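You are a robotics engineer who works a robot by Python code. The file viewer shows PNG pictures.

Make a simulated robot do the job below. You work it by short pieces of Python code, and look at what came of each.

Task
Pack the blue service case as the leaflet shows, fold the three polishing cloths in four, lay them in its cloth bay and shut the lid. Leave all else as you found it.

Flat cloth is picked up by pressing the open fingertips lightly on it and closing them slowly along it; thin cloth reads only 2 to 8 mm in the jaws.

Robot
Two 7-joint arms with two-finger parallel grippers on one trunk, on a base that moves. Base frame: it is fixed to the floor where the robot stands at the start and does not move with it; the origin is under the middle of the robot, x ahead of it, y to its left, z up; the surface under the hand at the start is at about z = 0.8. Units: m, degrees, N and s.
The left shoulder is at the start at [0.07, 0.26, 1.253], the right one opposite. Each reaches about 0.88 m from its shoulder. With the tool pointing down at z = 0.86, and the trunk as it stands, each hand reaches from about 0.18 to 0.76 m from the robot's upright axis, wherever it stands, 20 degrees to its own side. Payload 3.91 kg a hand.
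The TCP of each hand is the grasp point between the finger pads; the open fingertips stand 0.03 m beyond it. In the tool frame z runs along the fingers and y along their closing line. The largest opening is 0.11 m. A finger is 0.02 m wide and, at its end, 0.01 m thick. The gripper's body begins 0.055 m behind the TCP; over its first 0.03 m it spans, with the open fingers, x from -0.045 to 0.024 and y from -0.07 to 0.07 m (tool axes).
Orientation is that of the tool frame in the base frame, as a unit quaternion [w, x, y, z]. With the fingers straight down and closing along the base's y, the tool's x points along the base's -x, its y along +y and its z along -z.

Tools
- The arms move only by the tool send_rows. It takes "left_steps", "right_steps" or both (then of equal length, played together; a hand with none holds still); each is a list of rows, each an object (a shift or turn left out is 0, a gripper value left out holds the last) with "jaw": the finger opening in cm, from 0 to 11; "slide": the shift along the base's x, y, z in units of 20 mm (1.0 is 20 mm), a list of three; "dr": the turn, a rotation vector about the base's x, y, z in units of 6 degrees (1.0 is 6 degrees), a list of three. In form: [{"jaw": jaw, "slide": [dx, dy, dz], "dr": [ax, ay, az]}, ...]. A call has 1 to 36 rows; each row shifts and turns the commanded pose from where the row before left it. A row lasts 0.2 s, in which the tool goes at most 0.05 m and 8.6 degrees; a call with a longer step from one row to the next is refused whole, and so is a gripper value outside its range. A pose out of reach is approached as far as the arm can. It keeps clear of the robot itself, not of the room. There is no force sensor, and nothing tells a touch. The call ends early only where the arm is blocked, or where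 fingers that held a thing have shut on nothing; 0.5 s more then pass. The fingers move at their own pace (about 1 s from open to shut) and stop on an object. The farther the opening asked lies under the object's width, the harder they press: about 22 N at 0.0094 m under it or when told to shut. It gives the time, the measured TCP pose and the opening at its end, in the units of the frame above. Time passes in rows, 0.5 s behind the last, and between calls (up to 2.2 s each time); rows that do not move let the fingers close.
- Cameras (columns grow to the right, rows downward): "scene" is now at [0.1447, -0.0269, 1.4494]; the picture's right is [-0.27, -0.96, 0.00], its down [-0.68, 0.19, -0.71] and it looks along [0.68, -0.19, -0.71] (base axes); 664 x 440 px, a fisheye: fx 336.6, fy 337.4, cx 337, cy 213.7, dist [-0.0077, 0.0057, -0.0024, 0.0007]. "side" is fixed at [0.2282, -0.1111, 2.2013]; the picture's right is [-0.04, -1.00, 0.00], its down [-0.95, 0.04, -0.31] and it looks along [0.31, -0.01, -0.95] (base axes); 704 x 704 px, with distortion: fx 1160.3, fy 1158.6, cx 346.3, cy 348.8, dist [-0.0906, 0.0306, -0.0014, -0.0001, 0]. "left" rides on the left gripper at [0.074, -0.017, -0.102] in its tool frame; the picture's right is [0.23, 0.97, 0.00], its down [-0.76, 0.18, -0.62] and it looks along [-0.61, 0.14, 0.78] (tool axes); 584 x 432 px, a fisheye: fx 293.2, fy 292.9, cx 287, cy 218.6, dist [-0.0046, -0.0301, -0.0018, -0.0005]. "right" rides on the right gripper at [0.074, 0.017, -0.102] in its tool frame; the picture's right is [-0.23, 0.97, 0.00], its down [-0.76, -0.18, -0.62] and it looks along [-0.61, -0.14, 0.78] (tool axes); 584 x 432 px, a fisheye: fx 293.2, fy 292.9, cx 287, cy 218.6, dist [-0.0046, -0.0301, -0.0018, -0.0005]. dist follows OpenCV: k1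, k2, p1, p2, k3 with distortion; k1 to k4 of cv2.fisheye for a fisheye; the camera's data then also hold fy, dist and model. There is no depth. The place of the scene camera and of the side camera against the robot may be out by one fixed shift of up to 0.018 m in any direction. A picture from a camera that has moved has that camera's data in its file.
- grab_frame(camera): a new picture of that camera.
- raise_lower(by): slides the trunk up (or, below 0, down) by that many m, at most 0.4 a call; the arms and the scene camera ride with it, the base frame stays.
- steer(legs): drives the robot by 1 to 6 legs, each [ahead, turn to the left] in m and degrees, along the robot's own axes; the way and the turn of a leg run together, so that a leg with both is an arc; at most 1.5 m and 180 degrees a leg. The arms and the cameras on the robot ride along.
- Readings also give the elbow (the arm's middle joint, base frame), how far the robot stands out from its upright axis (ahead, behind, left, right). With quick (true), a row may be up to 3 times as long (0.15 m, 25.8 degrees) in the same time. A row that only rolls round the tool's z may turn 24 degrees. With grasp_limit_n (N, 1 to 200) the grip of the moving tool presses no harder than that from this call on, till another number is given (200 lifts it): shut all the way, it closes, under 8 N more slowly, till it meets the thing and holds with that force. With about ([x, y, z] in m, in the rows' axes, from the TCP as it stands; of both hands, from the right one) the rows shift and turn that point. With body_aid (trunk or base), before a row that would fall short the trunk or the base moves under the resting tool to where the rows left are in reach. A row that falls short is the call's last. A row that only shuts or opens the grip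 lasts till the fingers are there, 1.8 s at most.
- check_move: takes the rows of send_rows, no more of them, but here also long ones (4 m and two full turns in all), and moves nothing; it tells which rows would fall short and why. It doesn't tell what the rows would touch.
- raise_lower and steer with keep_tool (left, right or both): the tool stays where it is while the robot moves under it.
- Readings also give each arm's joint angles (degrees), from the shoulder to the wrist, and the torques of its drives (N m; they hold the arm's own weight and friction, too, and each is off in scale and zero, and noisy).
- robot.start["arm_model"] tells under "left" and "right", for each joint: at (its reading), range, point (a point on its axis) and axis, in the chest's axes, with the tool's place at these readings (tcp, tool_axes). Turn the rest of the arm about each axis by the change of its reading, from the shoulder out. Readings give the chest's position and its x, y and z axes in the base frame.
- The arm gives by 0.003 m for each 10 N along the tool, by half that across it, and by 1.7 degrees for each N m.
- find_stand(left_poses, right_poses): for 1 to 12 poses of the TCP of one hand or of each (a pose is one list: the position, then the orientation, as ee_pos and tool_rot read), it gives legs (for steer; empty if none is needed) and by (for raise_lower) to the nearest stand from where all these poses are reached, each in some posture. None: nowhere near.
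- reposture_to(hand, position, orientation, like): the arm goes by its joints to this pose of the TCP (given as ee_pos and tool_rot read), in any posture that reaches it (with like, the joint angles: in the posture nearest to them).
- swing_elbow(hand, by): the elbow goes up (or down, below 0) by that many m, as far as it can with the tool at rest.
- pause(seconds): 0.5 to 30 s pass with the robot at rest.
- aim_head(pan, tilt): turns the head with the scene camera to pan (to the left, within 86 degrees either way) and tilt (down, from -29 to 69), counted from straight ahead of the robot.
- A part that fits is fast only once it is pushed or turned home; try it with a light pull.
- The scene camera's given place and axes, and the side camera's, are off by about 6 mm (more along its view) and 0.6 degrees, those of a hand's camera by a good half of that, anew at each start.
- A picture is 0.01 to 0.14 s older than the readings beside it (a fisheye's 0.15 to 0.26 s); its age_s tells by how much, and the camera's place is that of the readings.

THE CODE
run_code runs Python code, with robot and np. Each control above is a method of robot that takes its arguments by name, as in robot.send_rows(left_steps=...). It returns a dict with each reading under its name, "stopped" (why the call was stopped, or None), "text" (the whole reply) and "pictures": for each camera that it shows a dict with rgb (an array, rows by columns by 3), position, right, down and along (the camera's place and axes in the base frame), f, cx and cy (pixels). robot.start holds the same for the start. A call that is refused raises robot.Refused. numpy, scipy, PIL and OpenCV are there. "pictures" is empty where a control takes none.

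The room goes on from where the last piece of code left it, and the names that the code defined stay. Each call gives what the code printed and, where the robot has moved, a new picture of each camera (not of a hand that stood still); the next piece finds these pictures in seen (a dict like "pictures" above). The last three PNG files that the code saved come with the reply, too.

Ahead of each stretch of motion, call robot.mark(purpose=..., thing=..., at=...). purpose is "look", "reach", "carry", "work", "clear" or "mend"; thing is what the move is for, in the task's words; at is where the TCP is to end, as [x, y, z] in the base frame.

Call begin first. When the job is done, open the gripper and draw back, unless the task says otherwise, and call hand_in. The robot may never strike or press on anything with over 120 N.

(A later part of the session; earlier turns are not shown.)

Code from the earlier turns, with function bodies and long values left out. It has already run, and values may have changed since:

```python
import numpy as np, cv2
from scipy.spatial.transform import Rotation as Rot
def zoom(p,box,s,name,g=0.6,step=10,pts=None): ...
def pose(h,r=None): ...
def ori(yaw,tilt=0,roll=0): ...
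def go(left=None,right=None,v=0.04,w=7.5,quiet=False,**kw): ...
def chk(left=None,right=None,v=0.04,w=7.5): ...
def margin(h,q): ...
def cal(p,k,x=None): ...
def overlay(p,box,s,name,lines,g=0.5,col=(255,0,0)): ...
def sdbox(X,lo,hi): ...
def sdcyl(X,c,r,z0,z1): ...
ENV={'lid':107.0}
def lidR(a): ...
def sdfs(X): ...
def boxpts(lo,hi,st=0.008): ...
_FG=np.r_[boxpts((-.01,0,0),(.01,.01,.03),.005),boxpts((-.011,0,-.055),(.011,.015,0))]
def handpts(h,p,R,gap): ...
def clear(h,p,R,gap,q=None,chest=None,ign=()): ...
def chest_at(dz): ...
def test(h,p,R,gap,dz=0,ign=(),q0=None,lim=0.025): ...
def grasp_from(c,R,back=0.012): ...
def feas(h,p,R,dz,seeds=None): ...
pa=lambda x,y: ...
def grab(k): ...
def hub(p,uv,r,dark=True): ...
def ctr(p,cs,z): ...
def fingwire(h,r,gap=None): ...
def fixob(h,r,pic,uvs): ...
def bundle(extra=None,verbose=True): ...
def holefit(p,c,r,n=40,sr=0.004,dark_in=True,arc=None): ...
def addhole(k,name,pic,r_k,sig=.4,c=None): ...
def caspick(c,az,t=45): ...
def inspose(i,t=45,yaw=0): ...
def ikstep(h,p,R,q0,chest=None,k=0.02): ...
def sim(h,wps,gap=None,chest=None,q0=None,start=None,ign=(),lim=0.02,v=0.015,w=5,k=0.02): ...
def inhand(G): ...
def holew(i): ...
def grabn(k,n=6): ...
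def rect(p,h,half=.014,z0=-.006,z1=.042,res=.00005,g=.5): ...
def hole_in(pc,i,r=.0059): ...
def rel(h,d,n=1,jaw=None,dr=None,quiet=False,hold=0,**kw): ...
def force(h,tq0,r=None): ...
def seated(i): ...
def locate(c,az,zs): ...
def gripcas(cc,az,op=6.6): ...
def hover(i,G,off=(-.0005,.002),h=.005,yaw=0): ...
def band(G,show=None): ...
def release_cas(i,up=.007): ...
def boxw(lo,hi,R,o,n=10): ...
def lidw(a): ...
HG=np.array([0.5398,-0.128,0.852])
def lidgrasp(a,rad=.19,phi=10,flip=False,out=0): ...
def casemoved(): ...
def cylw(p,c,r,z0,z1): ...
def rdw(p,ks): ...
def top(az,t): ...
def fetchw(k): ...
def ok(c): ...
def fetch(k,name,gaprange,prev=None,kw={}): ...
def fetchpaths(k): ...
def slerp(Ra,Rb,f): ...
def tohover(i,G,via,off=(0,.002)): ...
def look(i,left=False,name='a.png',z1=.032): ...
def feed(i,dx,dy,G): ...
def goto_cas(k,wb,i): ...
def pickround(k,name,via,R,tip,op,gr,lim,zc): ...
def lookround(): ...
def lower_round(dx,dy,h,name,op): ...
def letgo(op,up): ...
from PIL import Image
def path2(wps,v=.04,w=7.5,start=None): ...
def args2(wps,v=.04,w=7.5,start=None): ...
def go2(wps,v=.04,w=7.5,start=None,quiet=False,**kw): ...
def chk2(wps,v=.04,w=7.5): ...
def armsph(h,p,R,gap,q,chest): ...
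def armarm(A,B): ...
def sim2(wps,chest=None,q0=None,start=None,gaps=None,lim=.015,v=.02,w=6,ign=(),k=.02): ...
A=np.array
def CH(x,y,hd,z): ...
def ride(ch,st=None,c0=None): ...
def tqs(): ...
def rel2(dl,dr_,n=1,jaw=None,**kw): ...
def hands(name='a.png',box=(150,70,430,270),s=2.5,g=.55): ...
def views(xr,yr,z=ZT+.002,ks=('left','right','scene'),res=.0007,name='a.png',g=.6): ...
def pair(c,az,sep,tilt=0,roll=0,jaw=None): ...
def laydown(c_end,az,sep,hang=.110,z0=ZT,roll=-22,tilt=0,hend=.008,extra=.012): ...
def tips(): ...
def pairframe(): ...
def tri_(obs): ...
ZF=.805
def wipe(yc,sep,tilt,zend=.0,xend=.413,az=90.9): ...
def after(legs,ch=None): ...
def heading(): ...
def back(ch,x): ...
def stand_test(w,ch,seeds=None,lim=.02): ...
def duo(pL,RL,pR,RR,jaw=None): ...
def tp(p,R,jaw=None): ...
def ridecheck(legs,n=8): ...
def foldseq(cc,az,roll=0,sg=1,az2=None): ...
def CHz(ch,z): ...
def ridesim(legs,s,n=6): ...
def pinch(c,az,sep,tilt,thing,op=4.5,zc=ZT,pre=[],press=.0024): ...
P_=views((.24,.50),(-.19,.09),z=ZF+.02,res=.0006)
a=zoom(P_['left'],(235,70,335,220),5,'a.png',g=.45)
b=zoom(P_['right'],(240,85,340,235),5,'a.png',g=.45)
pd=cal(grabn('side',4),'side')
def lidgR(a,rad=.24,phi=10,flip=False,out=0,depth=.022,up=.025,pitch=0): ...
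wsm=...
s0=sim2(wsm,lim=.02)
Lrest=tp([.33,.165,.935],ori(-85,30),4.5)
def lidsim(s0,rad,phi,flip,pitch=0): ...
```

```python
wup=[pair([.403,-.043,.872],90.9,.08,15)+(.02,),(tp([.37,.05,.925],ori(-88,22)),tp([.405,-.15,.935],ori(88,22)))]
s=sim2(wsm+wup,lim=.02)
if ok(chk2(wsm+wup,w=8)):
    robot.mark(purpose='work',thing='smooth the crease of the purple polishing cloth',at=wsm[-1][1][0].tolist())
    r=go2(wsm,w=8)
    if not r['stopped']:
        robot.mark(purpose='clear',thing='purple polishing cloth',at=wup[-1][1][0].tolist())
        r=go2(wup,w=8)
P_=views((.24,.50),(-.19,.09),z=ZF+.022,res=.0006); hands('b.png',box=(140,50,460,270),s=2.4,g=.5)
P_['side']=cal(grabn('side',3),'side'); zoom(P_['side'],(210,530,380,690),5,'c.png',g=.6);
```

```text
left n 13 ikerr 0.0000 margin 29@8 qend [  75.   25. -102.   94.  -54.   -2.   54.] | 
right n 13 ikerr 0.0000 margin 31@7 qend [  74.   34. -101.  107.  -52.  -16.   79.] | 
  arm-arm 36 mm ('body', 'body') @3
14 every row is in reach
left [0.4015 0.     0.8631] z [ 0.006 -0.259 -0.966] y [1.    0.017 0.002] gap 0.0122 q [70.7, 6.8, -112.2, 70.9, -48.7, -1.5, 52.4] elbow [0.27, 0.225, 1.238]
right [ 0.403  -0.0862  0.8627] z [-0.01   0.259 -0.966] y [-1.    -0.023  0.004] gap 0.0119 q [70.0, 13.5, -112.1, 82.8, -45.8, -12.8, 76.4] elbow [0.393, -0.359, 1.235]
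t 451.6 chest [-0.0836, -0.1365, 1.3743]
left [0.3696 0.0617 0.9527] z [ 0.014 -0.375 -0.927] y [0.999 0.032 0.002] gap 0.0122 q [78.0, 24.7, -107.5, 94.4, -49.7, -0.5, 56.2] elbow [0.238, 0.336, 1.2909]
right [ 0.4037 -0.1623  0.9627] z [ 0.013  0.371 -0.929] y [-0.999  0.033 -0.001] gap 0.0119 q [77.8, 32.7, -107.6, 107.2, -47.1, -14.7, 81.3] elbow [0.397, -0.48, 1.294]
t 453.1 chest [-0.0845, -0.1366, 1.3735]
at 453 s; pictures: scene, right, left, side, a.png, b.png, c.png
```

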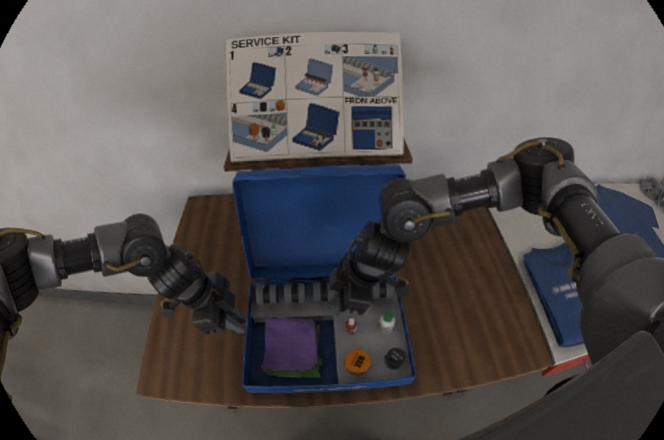

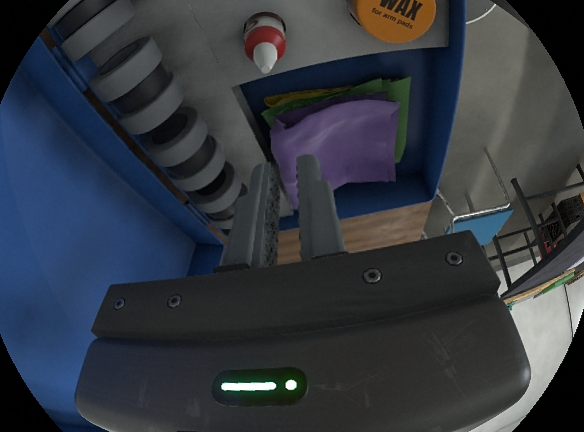

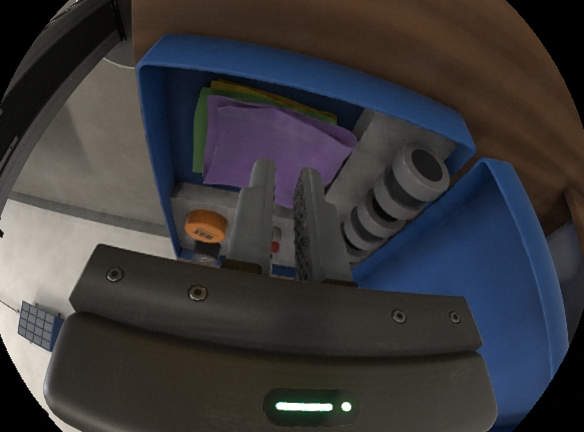

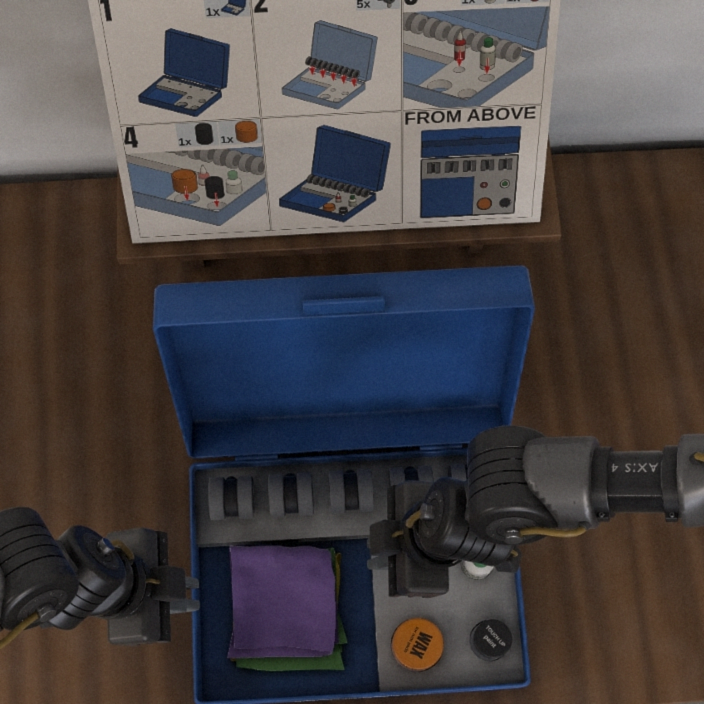

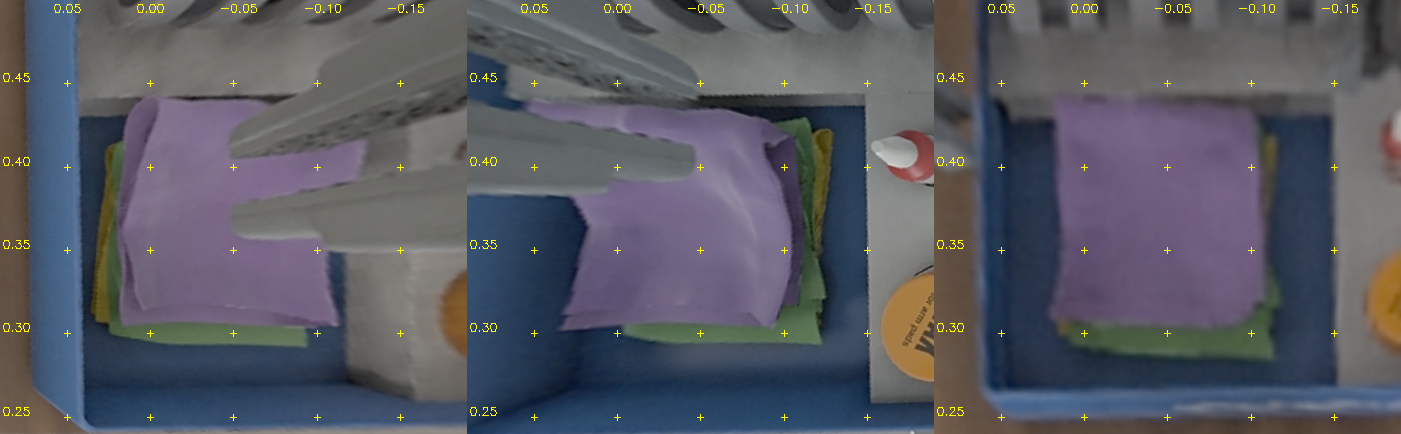

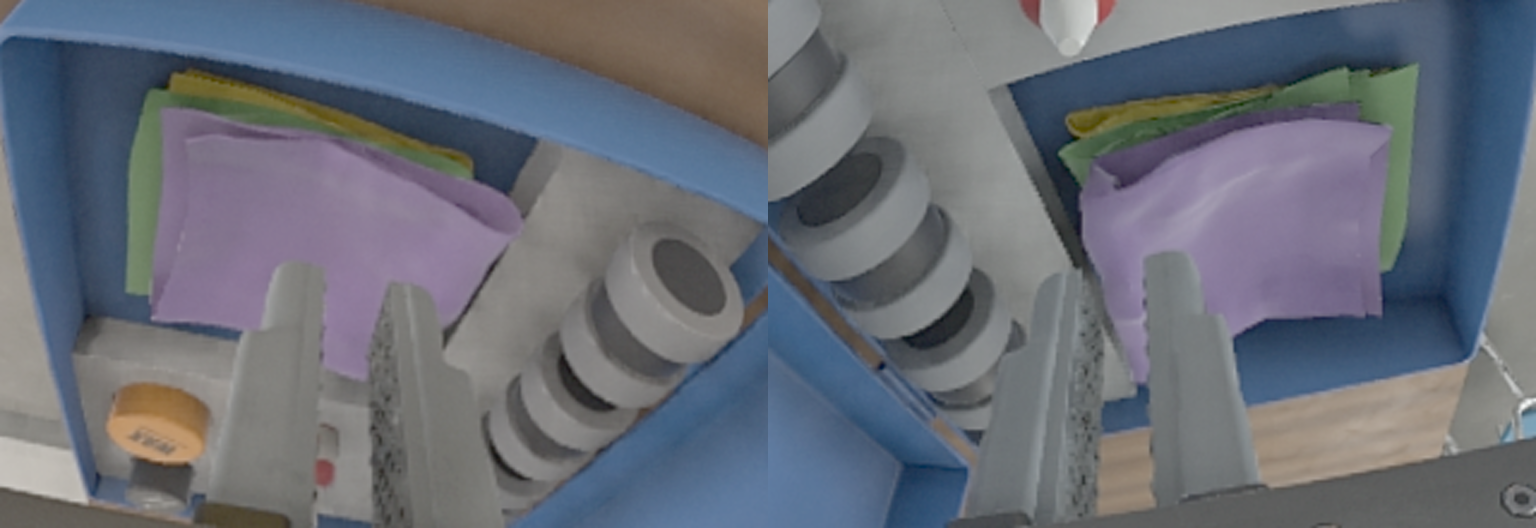

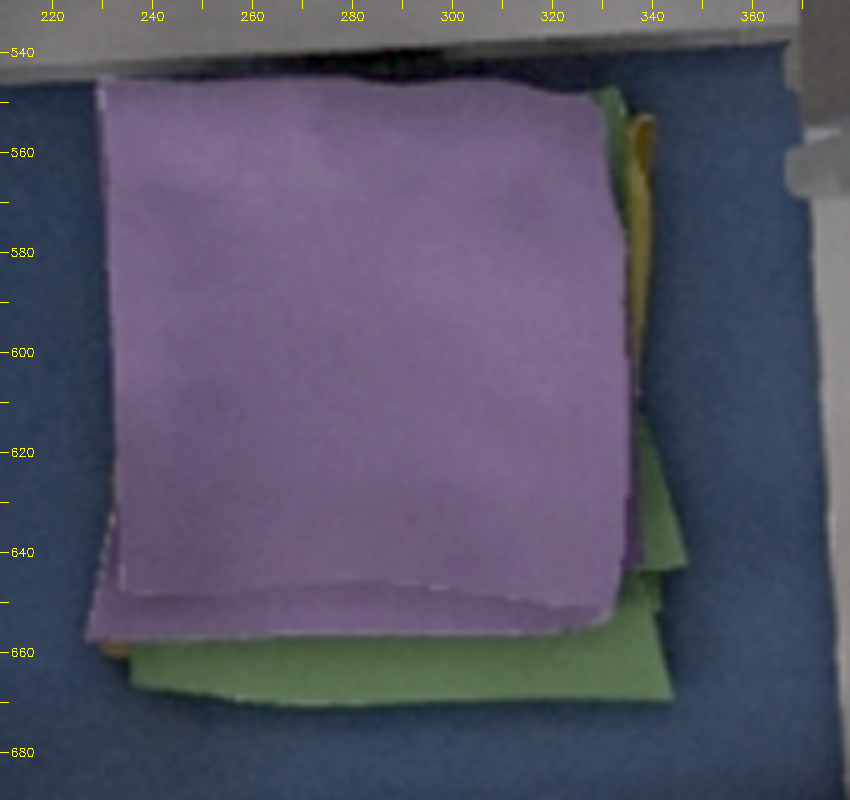

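```python
G=lambda a,o=0:lidgR(a,.235,10,False,o,depth=.02)
ENV['lid']=105.5; pp,Rp=G(105.5,.05)
Lrest=tp([.32,.175,.92],ori(-88,32),4.5)
w=[(Lrest,(pp+[-.075,-.03,-.02],slerp(pose('right')[1],Rp,.8),7.2)),(None,(pp,Rp))]
s=sim2(w+[(None,G(105.5))],lim=.03)
if ok(chk2(w+[(None,G(105.5))],w=8)):
    robot.mark(purpose='reach',thing='lid of the service case',at=G(105.5)[0].tolist())
    r=go2(w,w=8)
pr_=cal(grabn('right',3),'right'); overlay(pr_,(0,0,584,432),2,'a.png',lidw(105.5),g=.55)
pd=cal(grabn('side',3),'side'); overlay(pd,(400,200,704,480),3,'b.png',lidw(105.5),g=.55);
```

```text
left n 24 ikerr 0.0000 margin 35@0 qend [ 70.  47. -99.  96. -49.  10.  35.] | 
right n 24 ikerr 0.0000 margin 17@20 qend [ 69.  36. -93.  30. -27.  84.  56.] | fing-lid 9@23, fing-shelf 15@23, body-shelf 24@23
  arm-arm 205 mm ('fing', 'fing') @0
13 every row is in reach
left [0.3199 0.1911 0.9447] z [ 0.013 -0.526 -0.85 ] y [ 1.     0.031 -0.004] gap 0.0454 q [75.2, 46.0, -108.7, 96.7, -42.5, 11.8, 38.2] elbow [0.14, 0.437, 1.2919]
right [ 0.6362 -0.3745  1.0845] z [-0.062  0.985 -0.162] y [-0.963 -0.017  0.268] gap 0.0716 q [68.1, 36.6, -96.9, 21.4, -15.0, 93.4, 66.1] elbow [0.374, -0.507, 1.25]
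t 456.3 chest [-0.0832, -0.1357, 1.374]
at 456 s; pictures: scene, right, left, side, a.png, b.png
```

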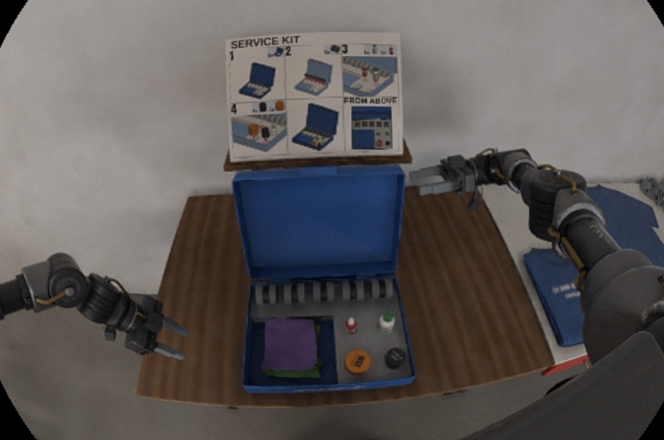

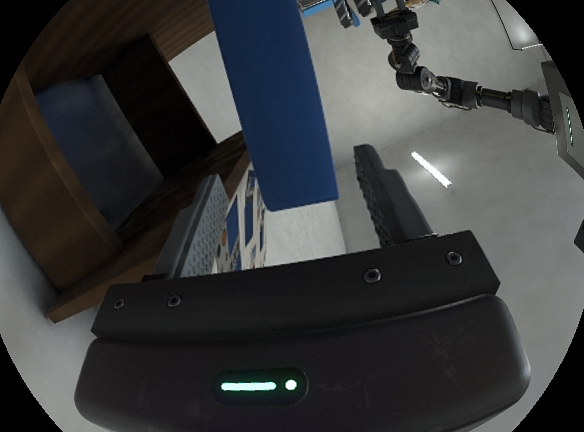

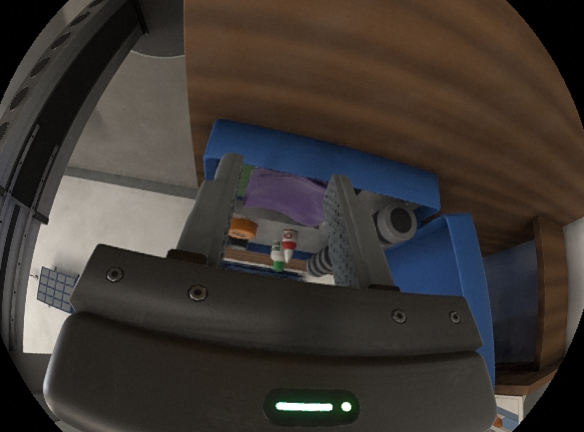

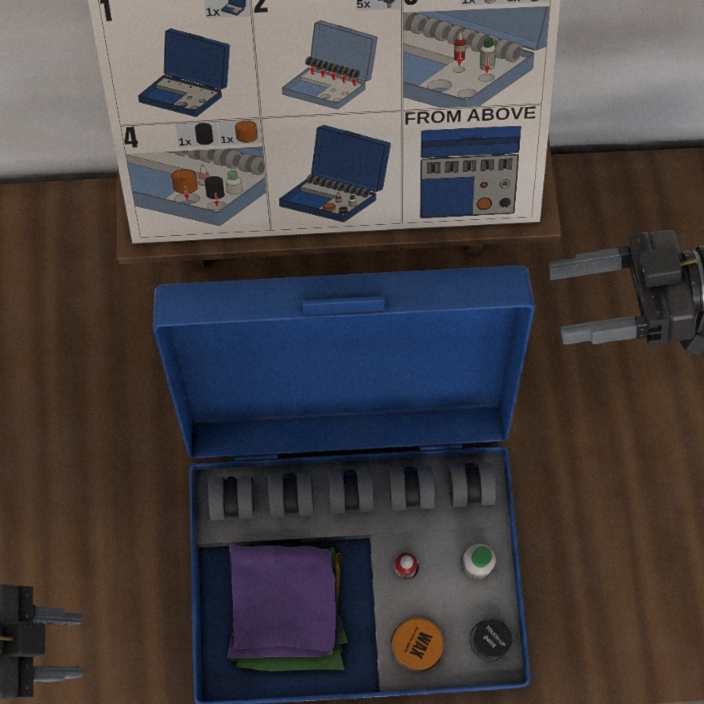

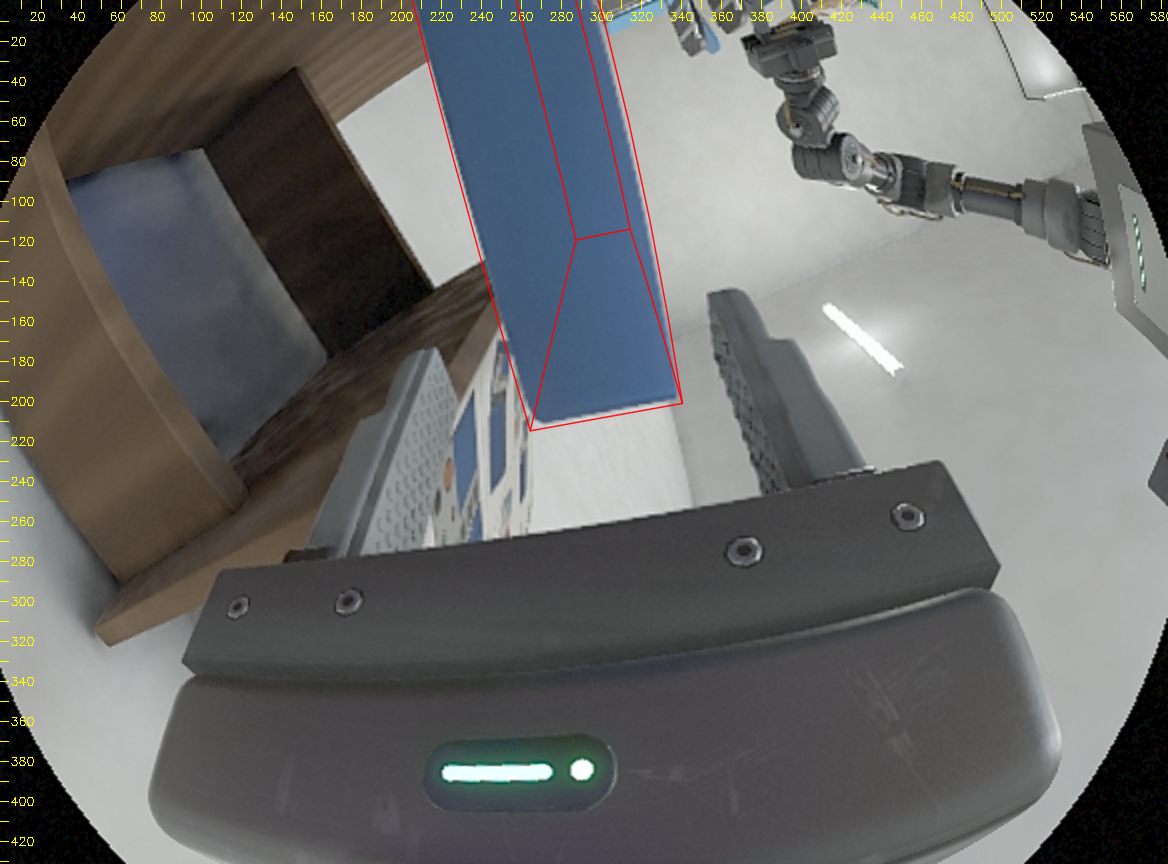

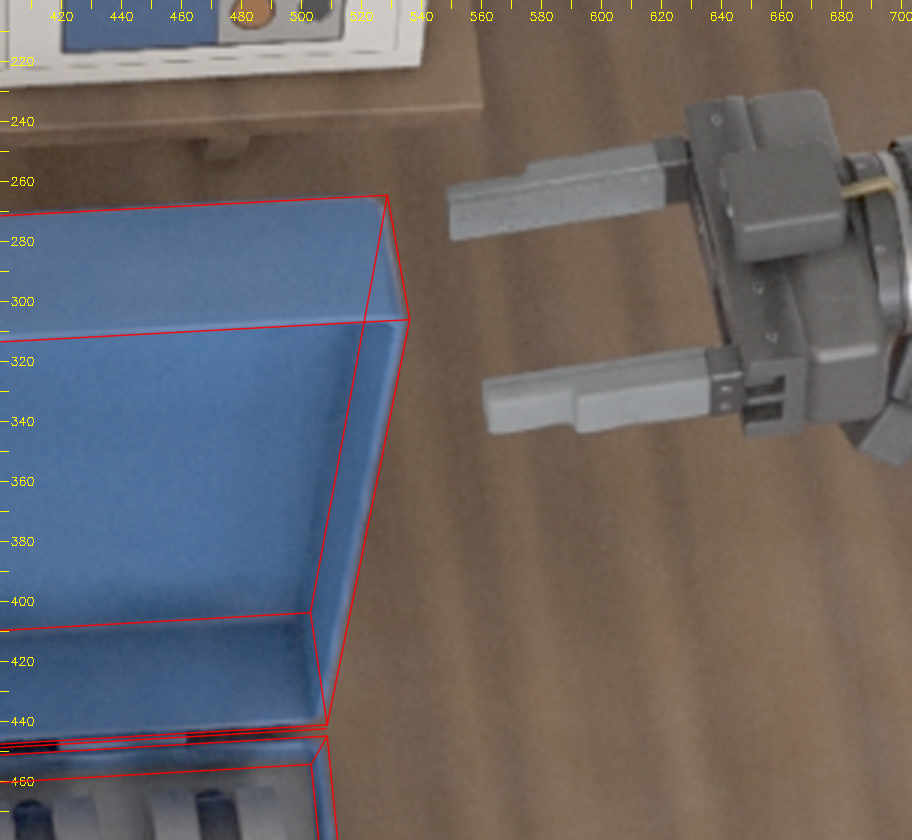

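```python
w=[(None,G(105.5)+(7.2,),.02),(None,(None,None,5.4))]
arc=[(None,G(a),.03) for a in list(np.arange(103,14,-5.5))+[11,8,6,4.5]]
if ok(chk2(w+arc,w=8)):
    r=go(right=[G(105.5)+(7.2,.02),(None,None,5.4)],w=8)
    if not r['stopped']:
        robot.mark(purpose='work',thing='shut the lid of the service case',at=G(4.5)[0].tolist())
        r=go(right=[x[1] for x in arc],w=8); print(pose('right')[0]-G(4.5)[0])
pr_=cal(grabn('right',3),'right'); overlay(pr_,(100,60,480,300),3,'a.png',lidw(4),g=.55)
pl=cal(grabn('left',3),'left'); overlay(pl,(170,90,490,290),3.6,'b.png',lidw(4),g=.55);
```

```text
25 every row is in reach
right [ 0.6313 -0.3264  1.0768] z [-0.061  0.984 -0.169] y [-0.963 -0.014  0.268] gap 0.0536 q [68.0, 38.3, -93.2, 34.1, -20.5, 81.7, 62.3] elbow [0.372, -0.517, 1.254]
t 458.0 chest [-0.0836, -0.1364, 1.374]
right [ 0.3048 -0.3324  0.8955] z [ 0.152  0.988 -0.01 ] y [-0.076  0.002 -0.997] gap 0.054 q [19.1, 56.3, -92.3, 83.0, 35.1, 50.7, -38.4] elbow [0.179, -0.65, 1.151]
t 462.6 chest [-0.0836, -0.1366, 1.3739]
[-0.0008 -0.0009 -0.0003]
at 463 s; pictures: scene, right, side, a.png, b.png
```

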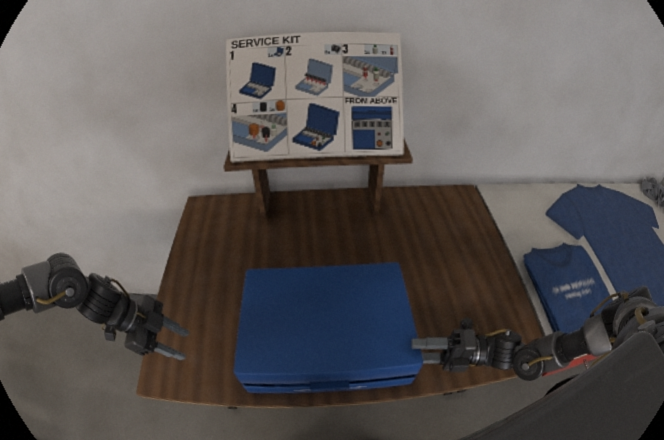

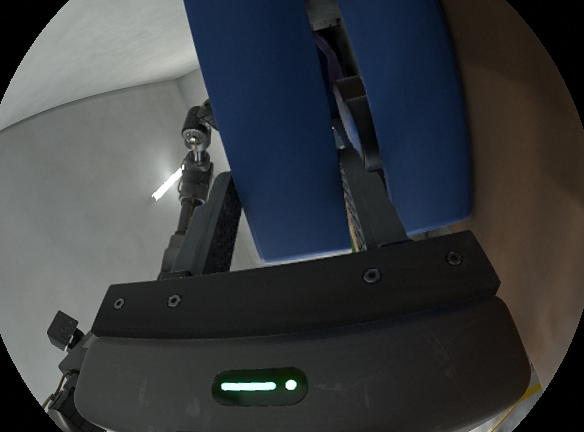

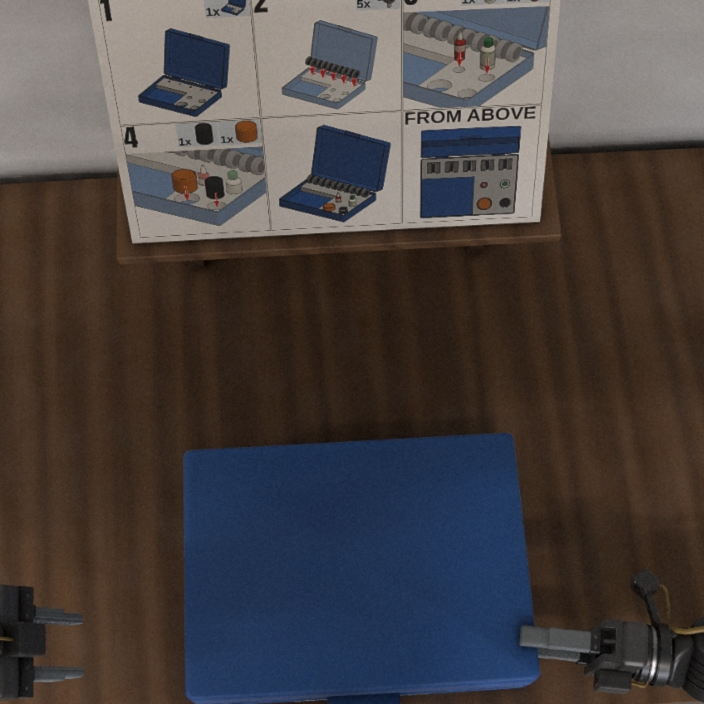

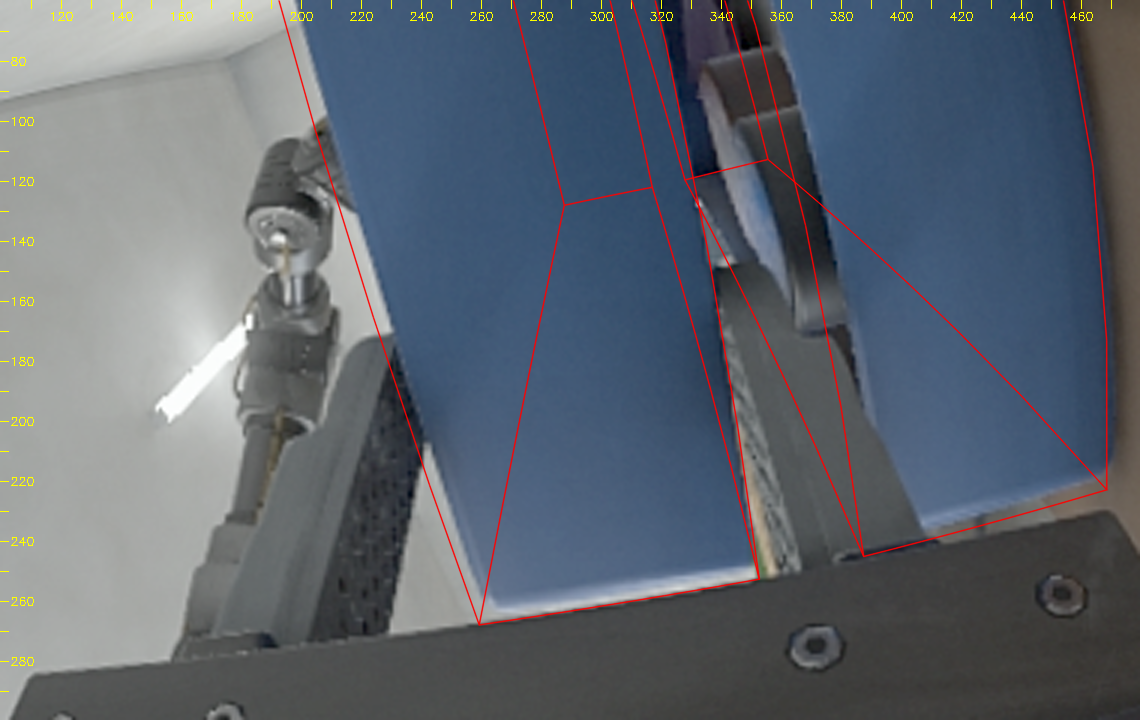

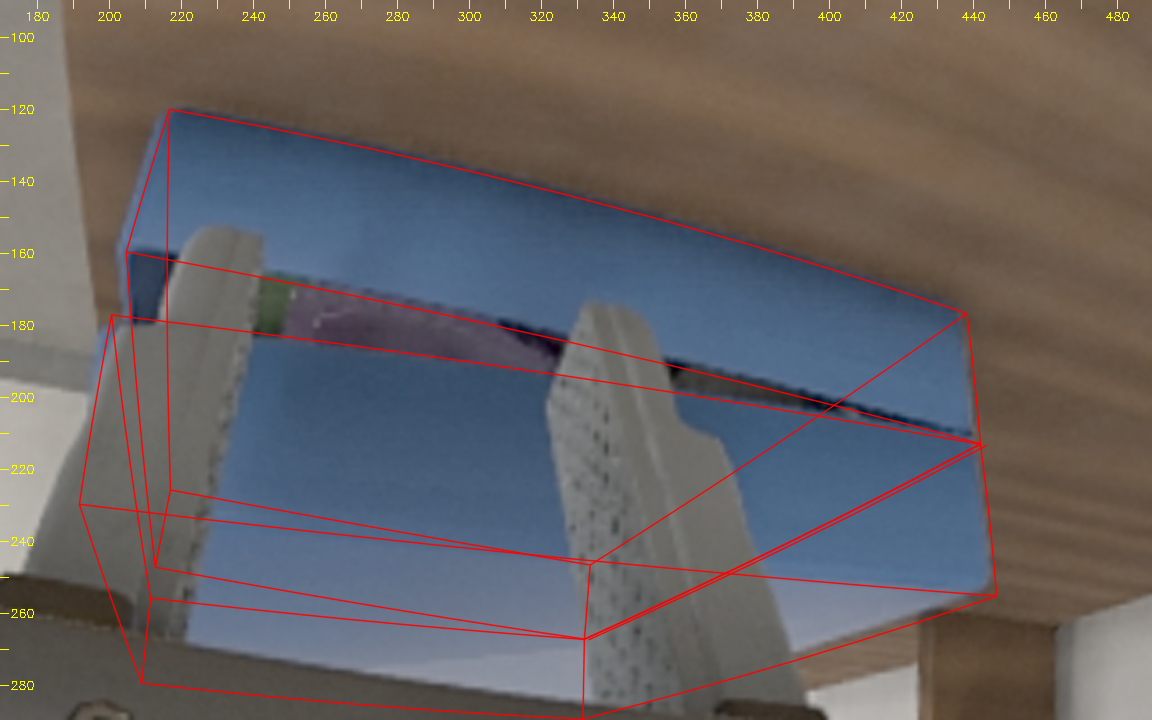

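```python
p,R=pose('right'); o=-R[:,2]
w=[(p+o*.007+[0,0,-.002],R,None,.005),(p+o*.013+[0,0,-.0045],R,None,.004),(p+o*.026+[0,0,-.005],R,None,.004),(p+o*.05+[0,0,.004],R,None,.015)]
if ok(chk(right=w)):
    r=go(right=w)
pr_=cal(grabn('right',3),'right'); overlay(pr_,(100,0,520,300),2.8,'a.png',lidw(0),g=.55)
pl=cal(grabn('left',3),'left'); zoom(pl,(170,90,490,290),3.6,'b.png',g=.55)
zoom(grabn('scene',4),(220,330,440,410),6,'c.png',g=.55);
```

```text
10 every row is in reach
right [ 0.2968 -0.382   0.9006] z [ 0.152  0.988 -0.01 ] y [-0.079  0.002 -0.997] gap 0.0536 q [14.8, 59.8, -89.0, 80.3, 38.3, 56.9, -35.1] elbow [0.163, -0.667, 1.164]
t 465.0 chest [-0.084, -0.1368, 1.3739]
at 465 s; pictures: scene, right, side, a.png, b.png, c.png
```

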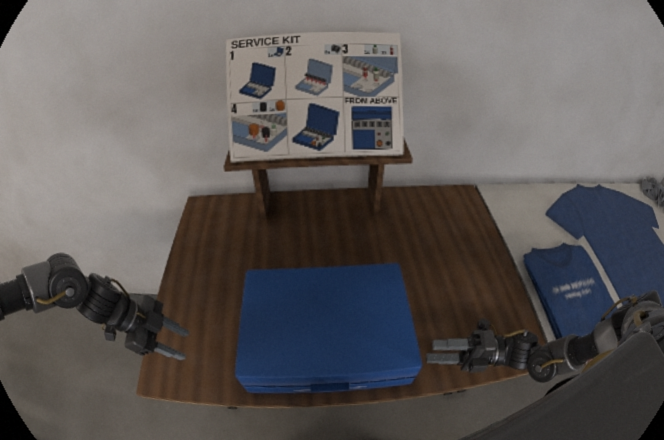

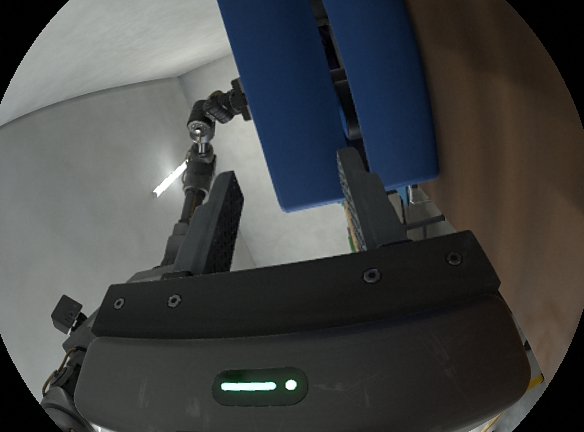

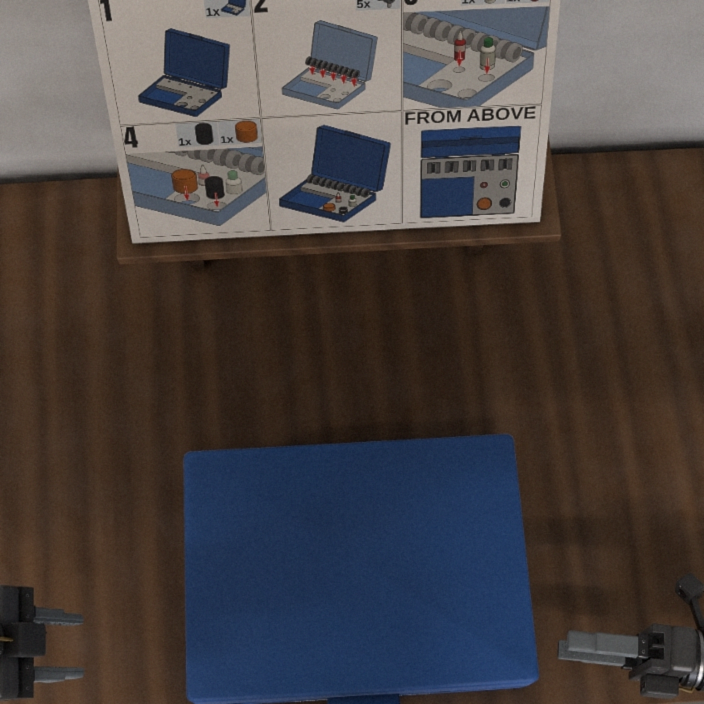

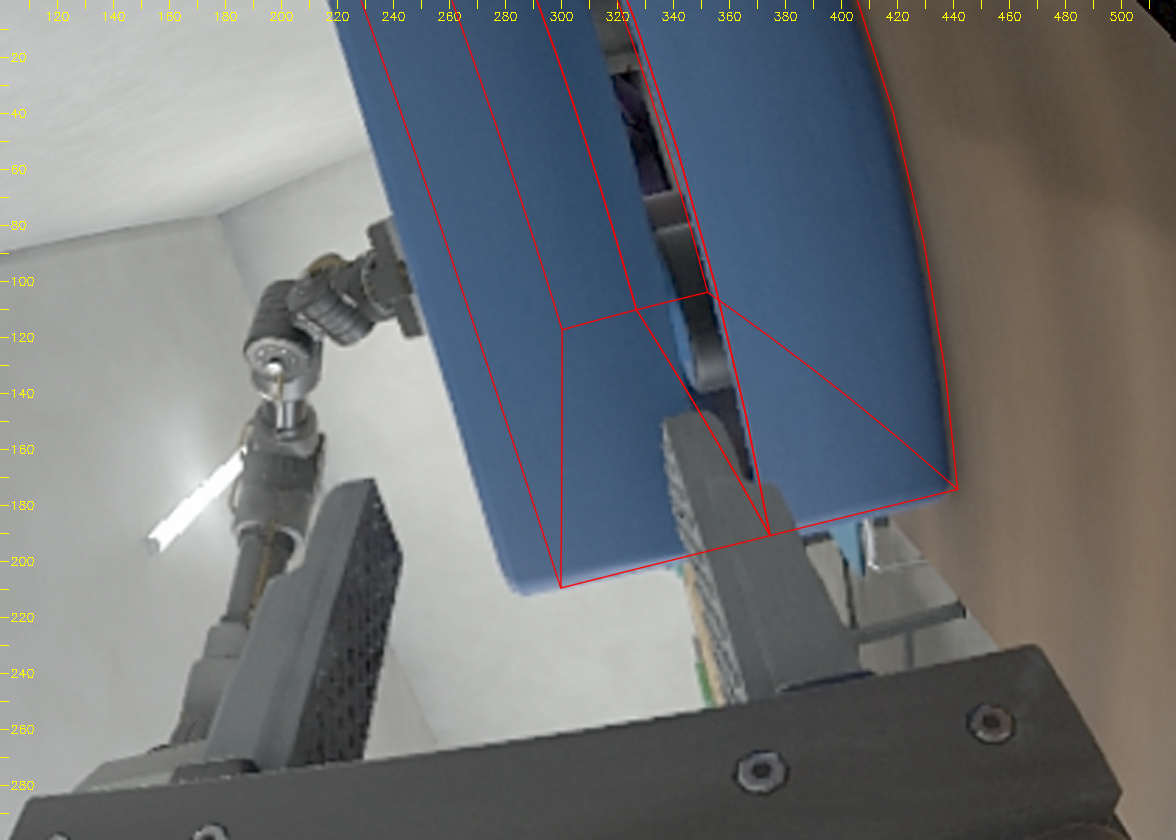

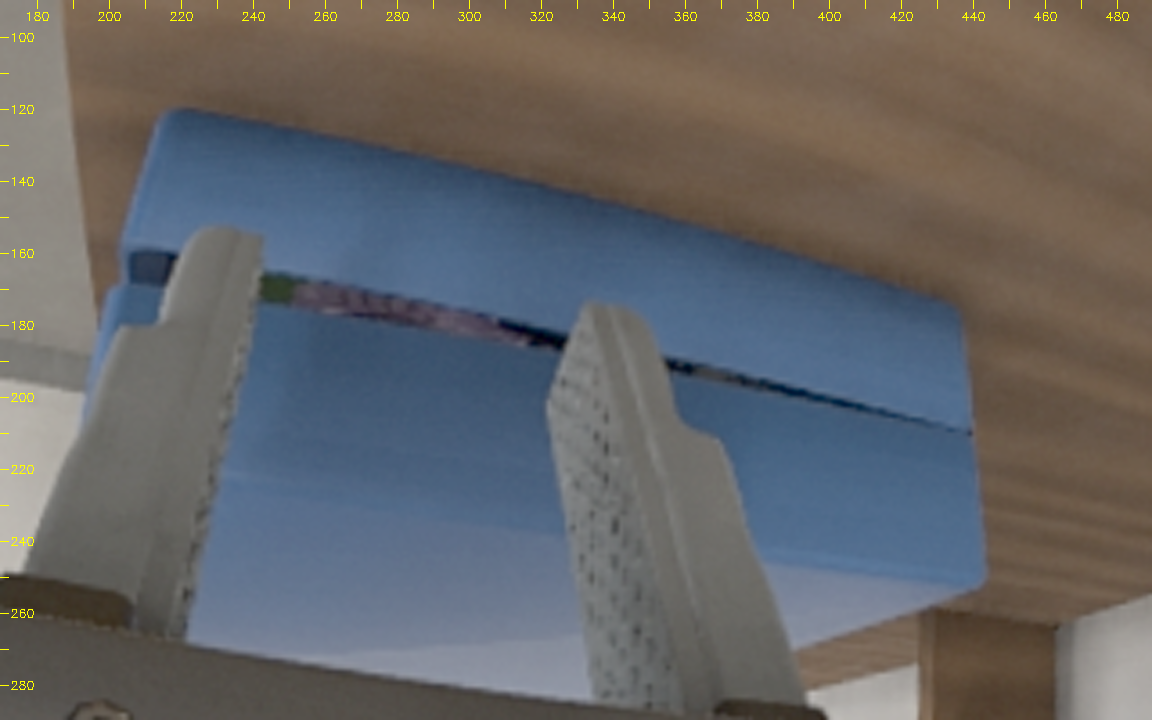

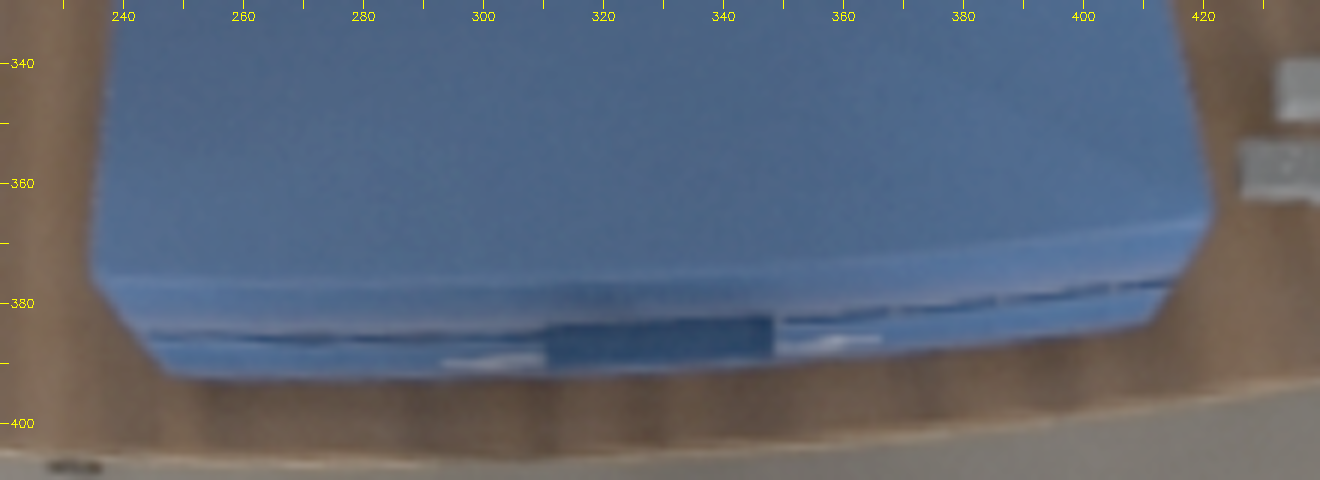

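```python
ENV['lid']=2.3
p,R=pose('right'); Rp=Rot.from_rotvec(np.radians(8)*A([1,0,0])).as_matrix()@ori(171); print(Rp[:,2])
T=A([.287,-.15,.9105])
w=[(p+[0,.01,.055],slerp(R,Rp,.3),0),tp(T+[0,-.07,.05],slerp(R,Rp,.8)),tp(T+[0,0,.018],Rp),tp(T+[0,0,.004],Rp)+(.008,)]
sim('right',w,lim=.03)
if ok(chk(right=w,w=8)):
    robot.mark(purpose='reach',thing='front of the lid',at=w[-1][0].tolist())
    r=go(right=w,w=8)
    if not r['stopped']:
        robot.mark(purpose='work',thing='press the lid shut',at=(w[-1][0]-[0,0,.015]).tolist())
        tq=A(r['right_joint torques']); z0=pose('right')[0][2]; cmd=.010
        r=rel('right',[0,0,-.010],4,quiet=True); print('cmd',cmd,'moved',round(z0-pose('right')[0][2],4),'tip z',tips()['right'][2].round(4),force('right',tq))
pl=cal(grabn('left',3),'left'); zoom(pl,(170,90,490,290),3.6,'b.png',g=.55);
```

```text
[ 0.      0.1392 -0.9903]
right n 23 ikerr 0.0000 margin 9 qend [  74.   18. -108.  119.  -69.  -27.   28.] | fing-lid -1mm@22
15 every row is in reach
right [ 0.2878 -0.1536  0.9447] z [ 0.003  0.138 -0.99 ] y [-0.158 -0.978 -0.137] gap 0.0 q [74.0, 18.3, -108.2, 119.3, -68.8, -27.6, 28.6] elbow [0.403, -0.388, 1.263]
t 468.5 chest [-0.0837, -0.1359, 1.3743]
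cmd 0.01 moved 0.0077 tip z 0.9073 [ 3.8  1.6 -9.9]
at 470 s; pictures: scene, right, side, b.png
```

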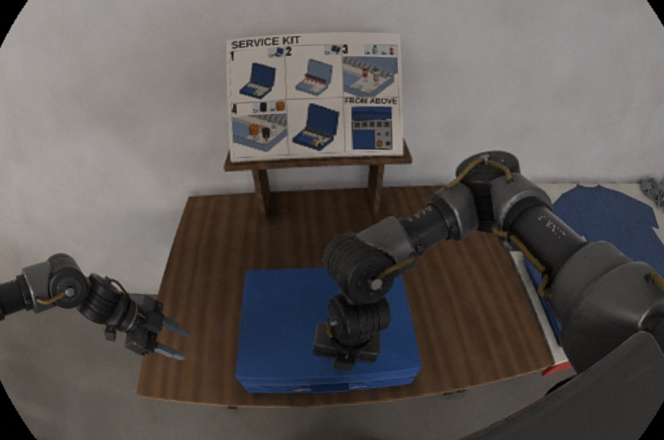

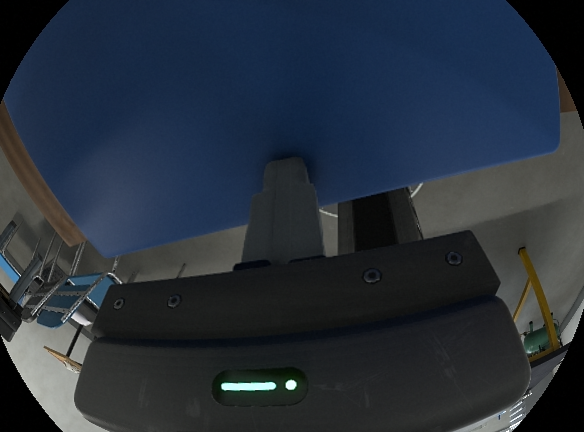

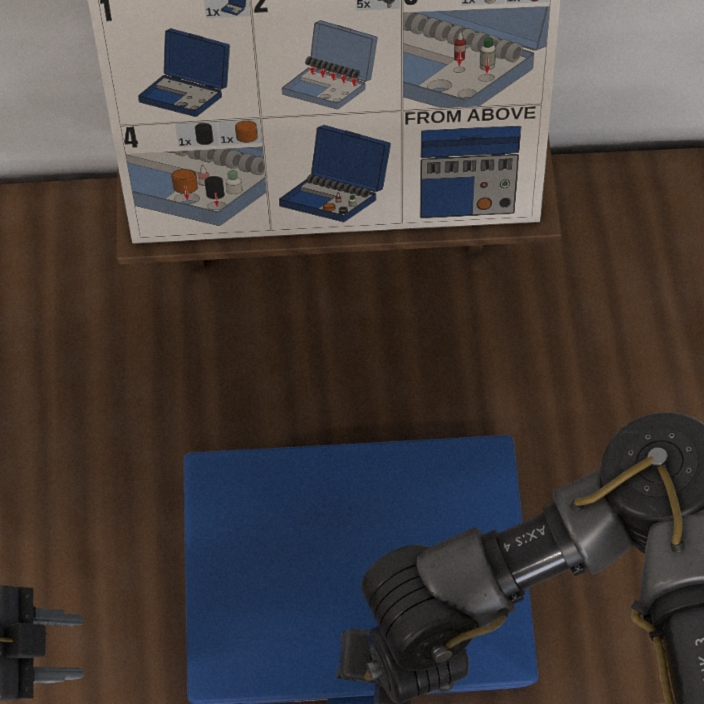

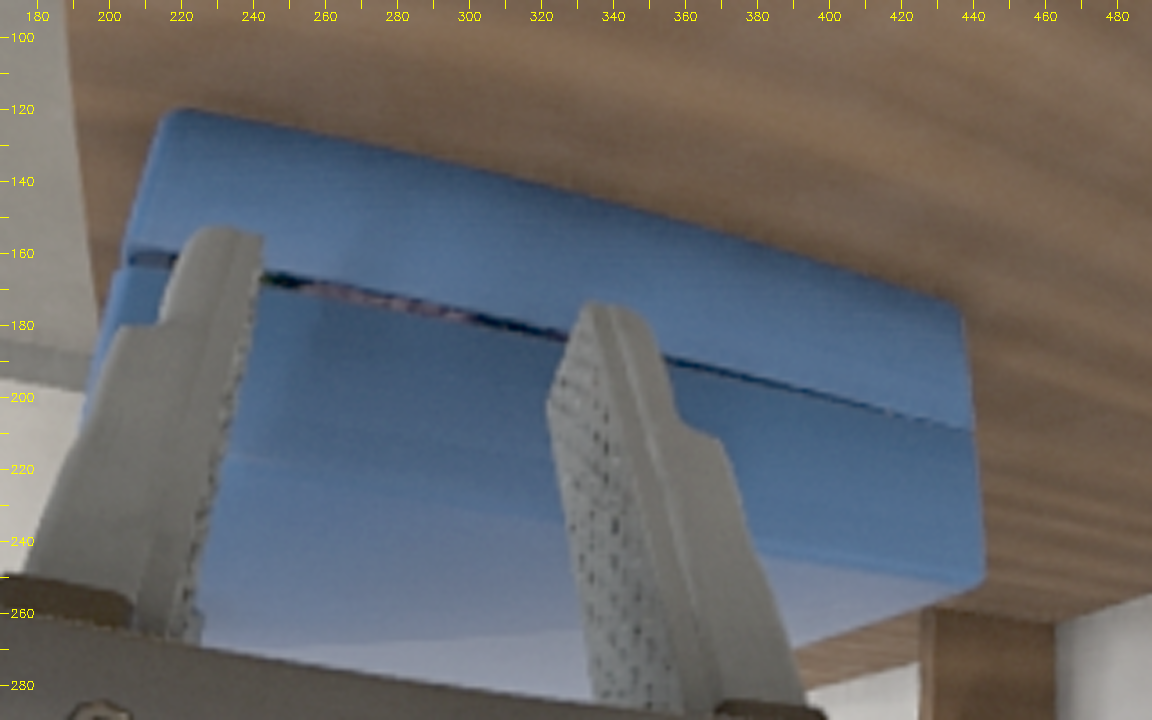

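```python
for i in range(4):
    zp=tips()['right'][2]; r=rel('right',[0,0,-.004],2,quiet=True); cmd+=.004; F=force('right',tq); zt=tips()['right'][2]
    print('cmd %.3f'%cmd,'step %.4f'%(zp-zt),'tip z %.4f'%zt,'lag %.4f'%(cmd-(z0-pose('right')[0][2])),F,r['stopped'])
    if r['stopped'] or F[2]<-40 or zt<.9025: break
pl=cal(grabn('left',3),'left'); zoom(pl,(170,90,490,290),3.6,'b.png',g=.55);
```

```text
cmd 0.014 step 0.0033 tip z 0.9040 lag 0.0030 [  4.    1.5 -10.8] None
cmd 0.018 step 0.0010 tip z 0.9030 lag 0.0060 [  4.9   2.9 -19.2] None
cmd 0.022 step 0.0002 tip z 0.9028 lag 0.0098 [  5.    5.2 -32.8] None
cmd 0.026 step 0.0001 tip z 0.9027 lag 0.0137 [  5.4   6.3 -42.3] None
at 472 s; pictures: scene, right, side, b.png
```

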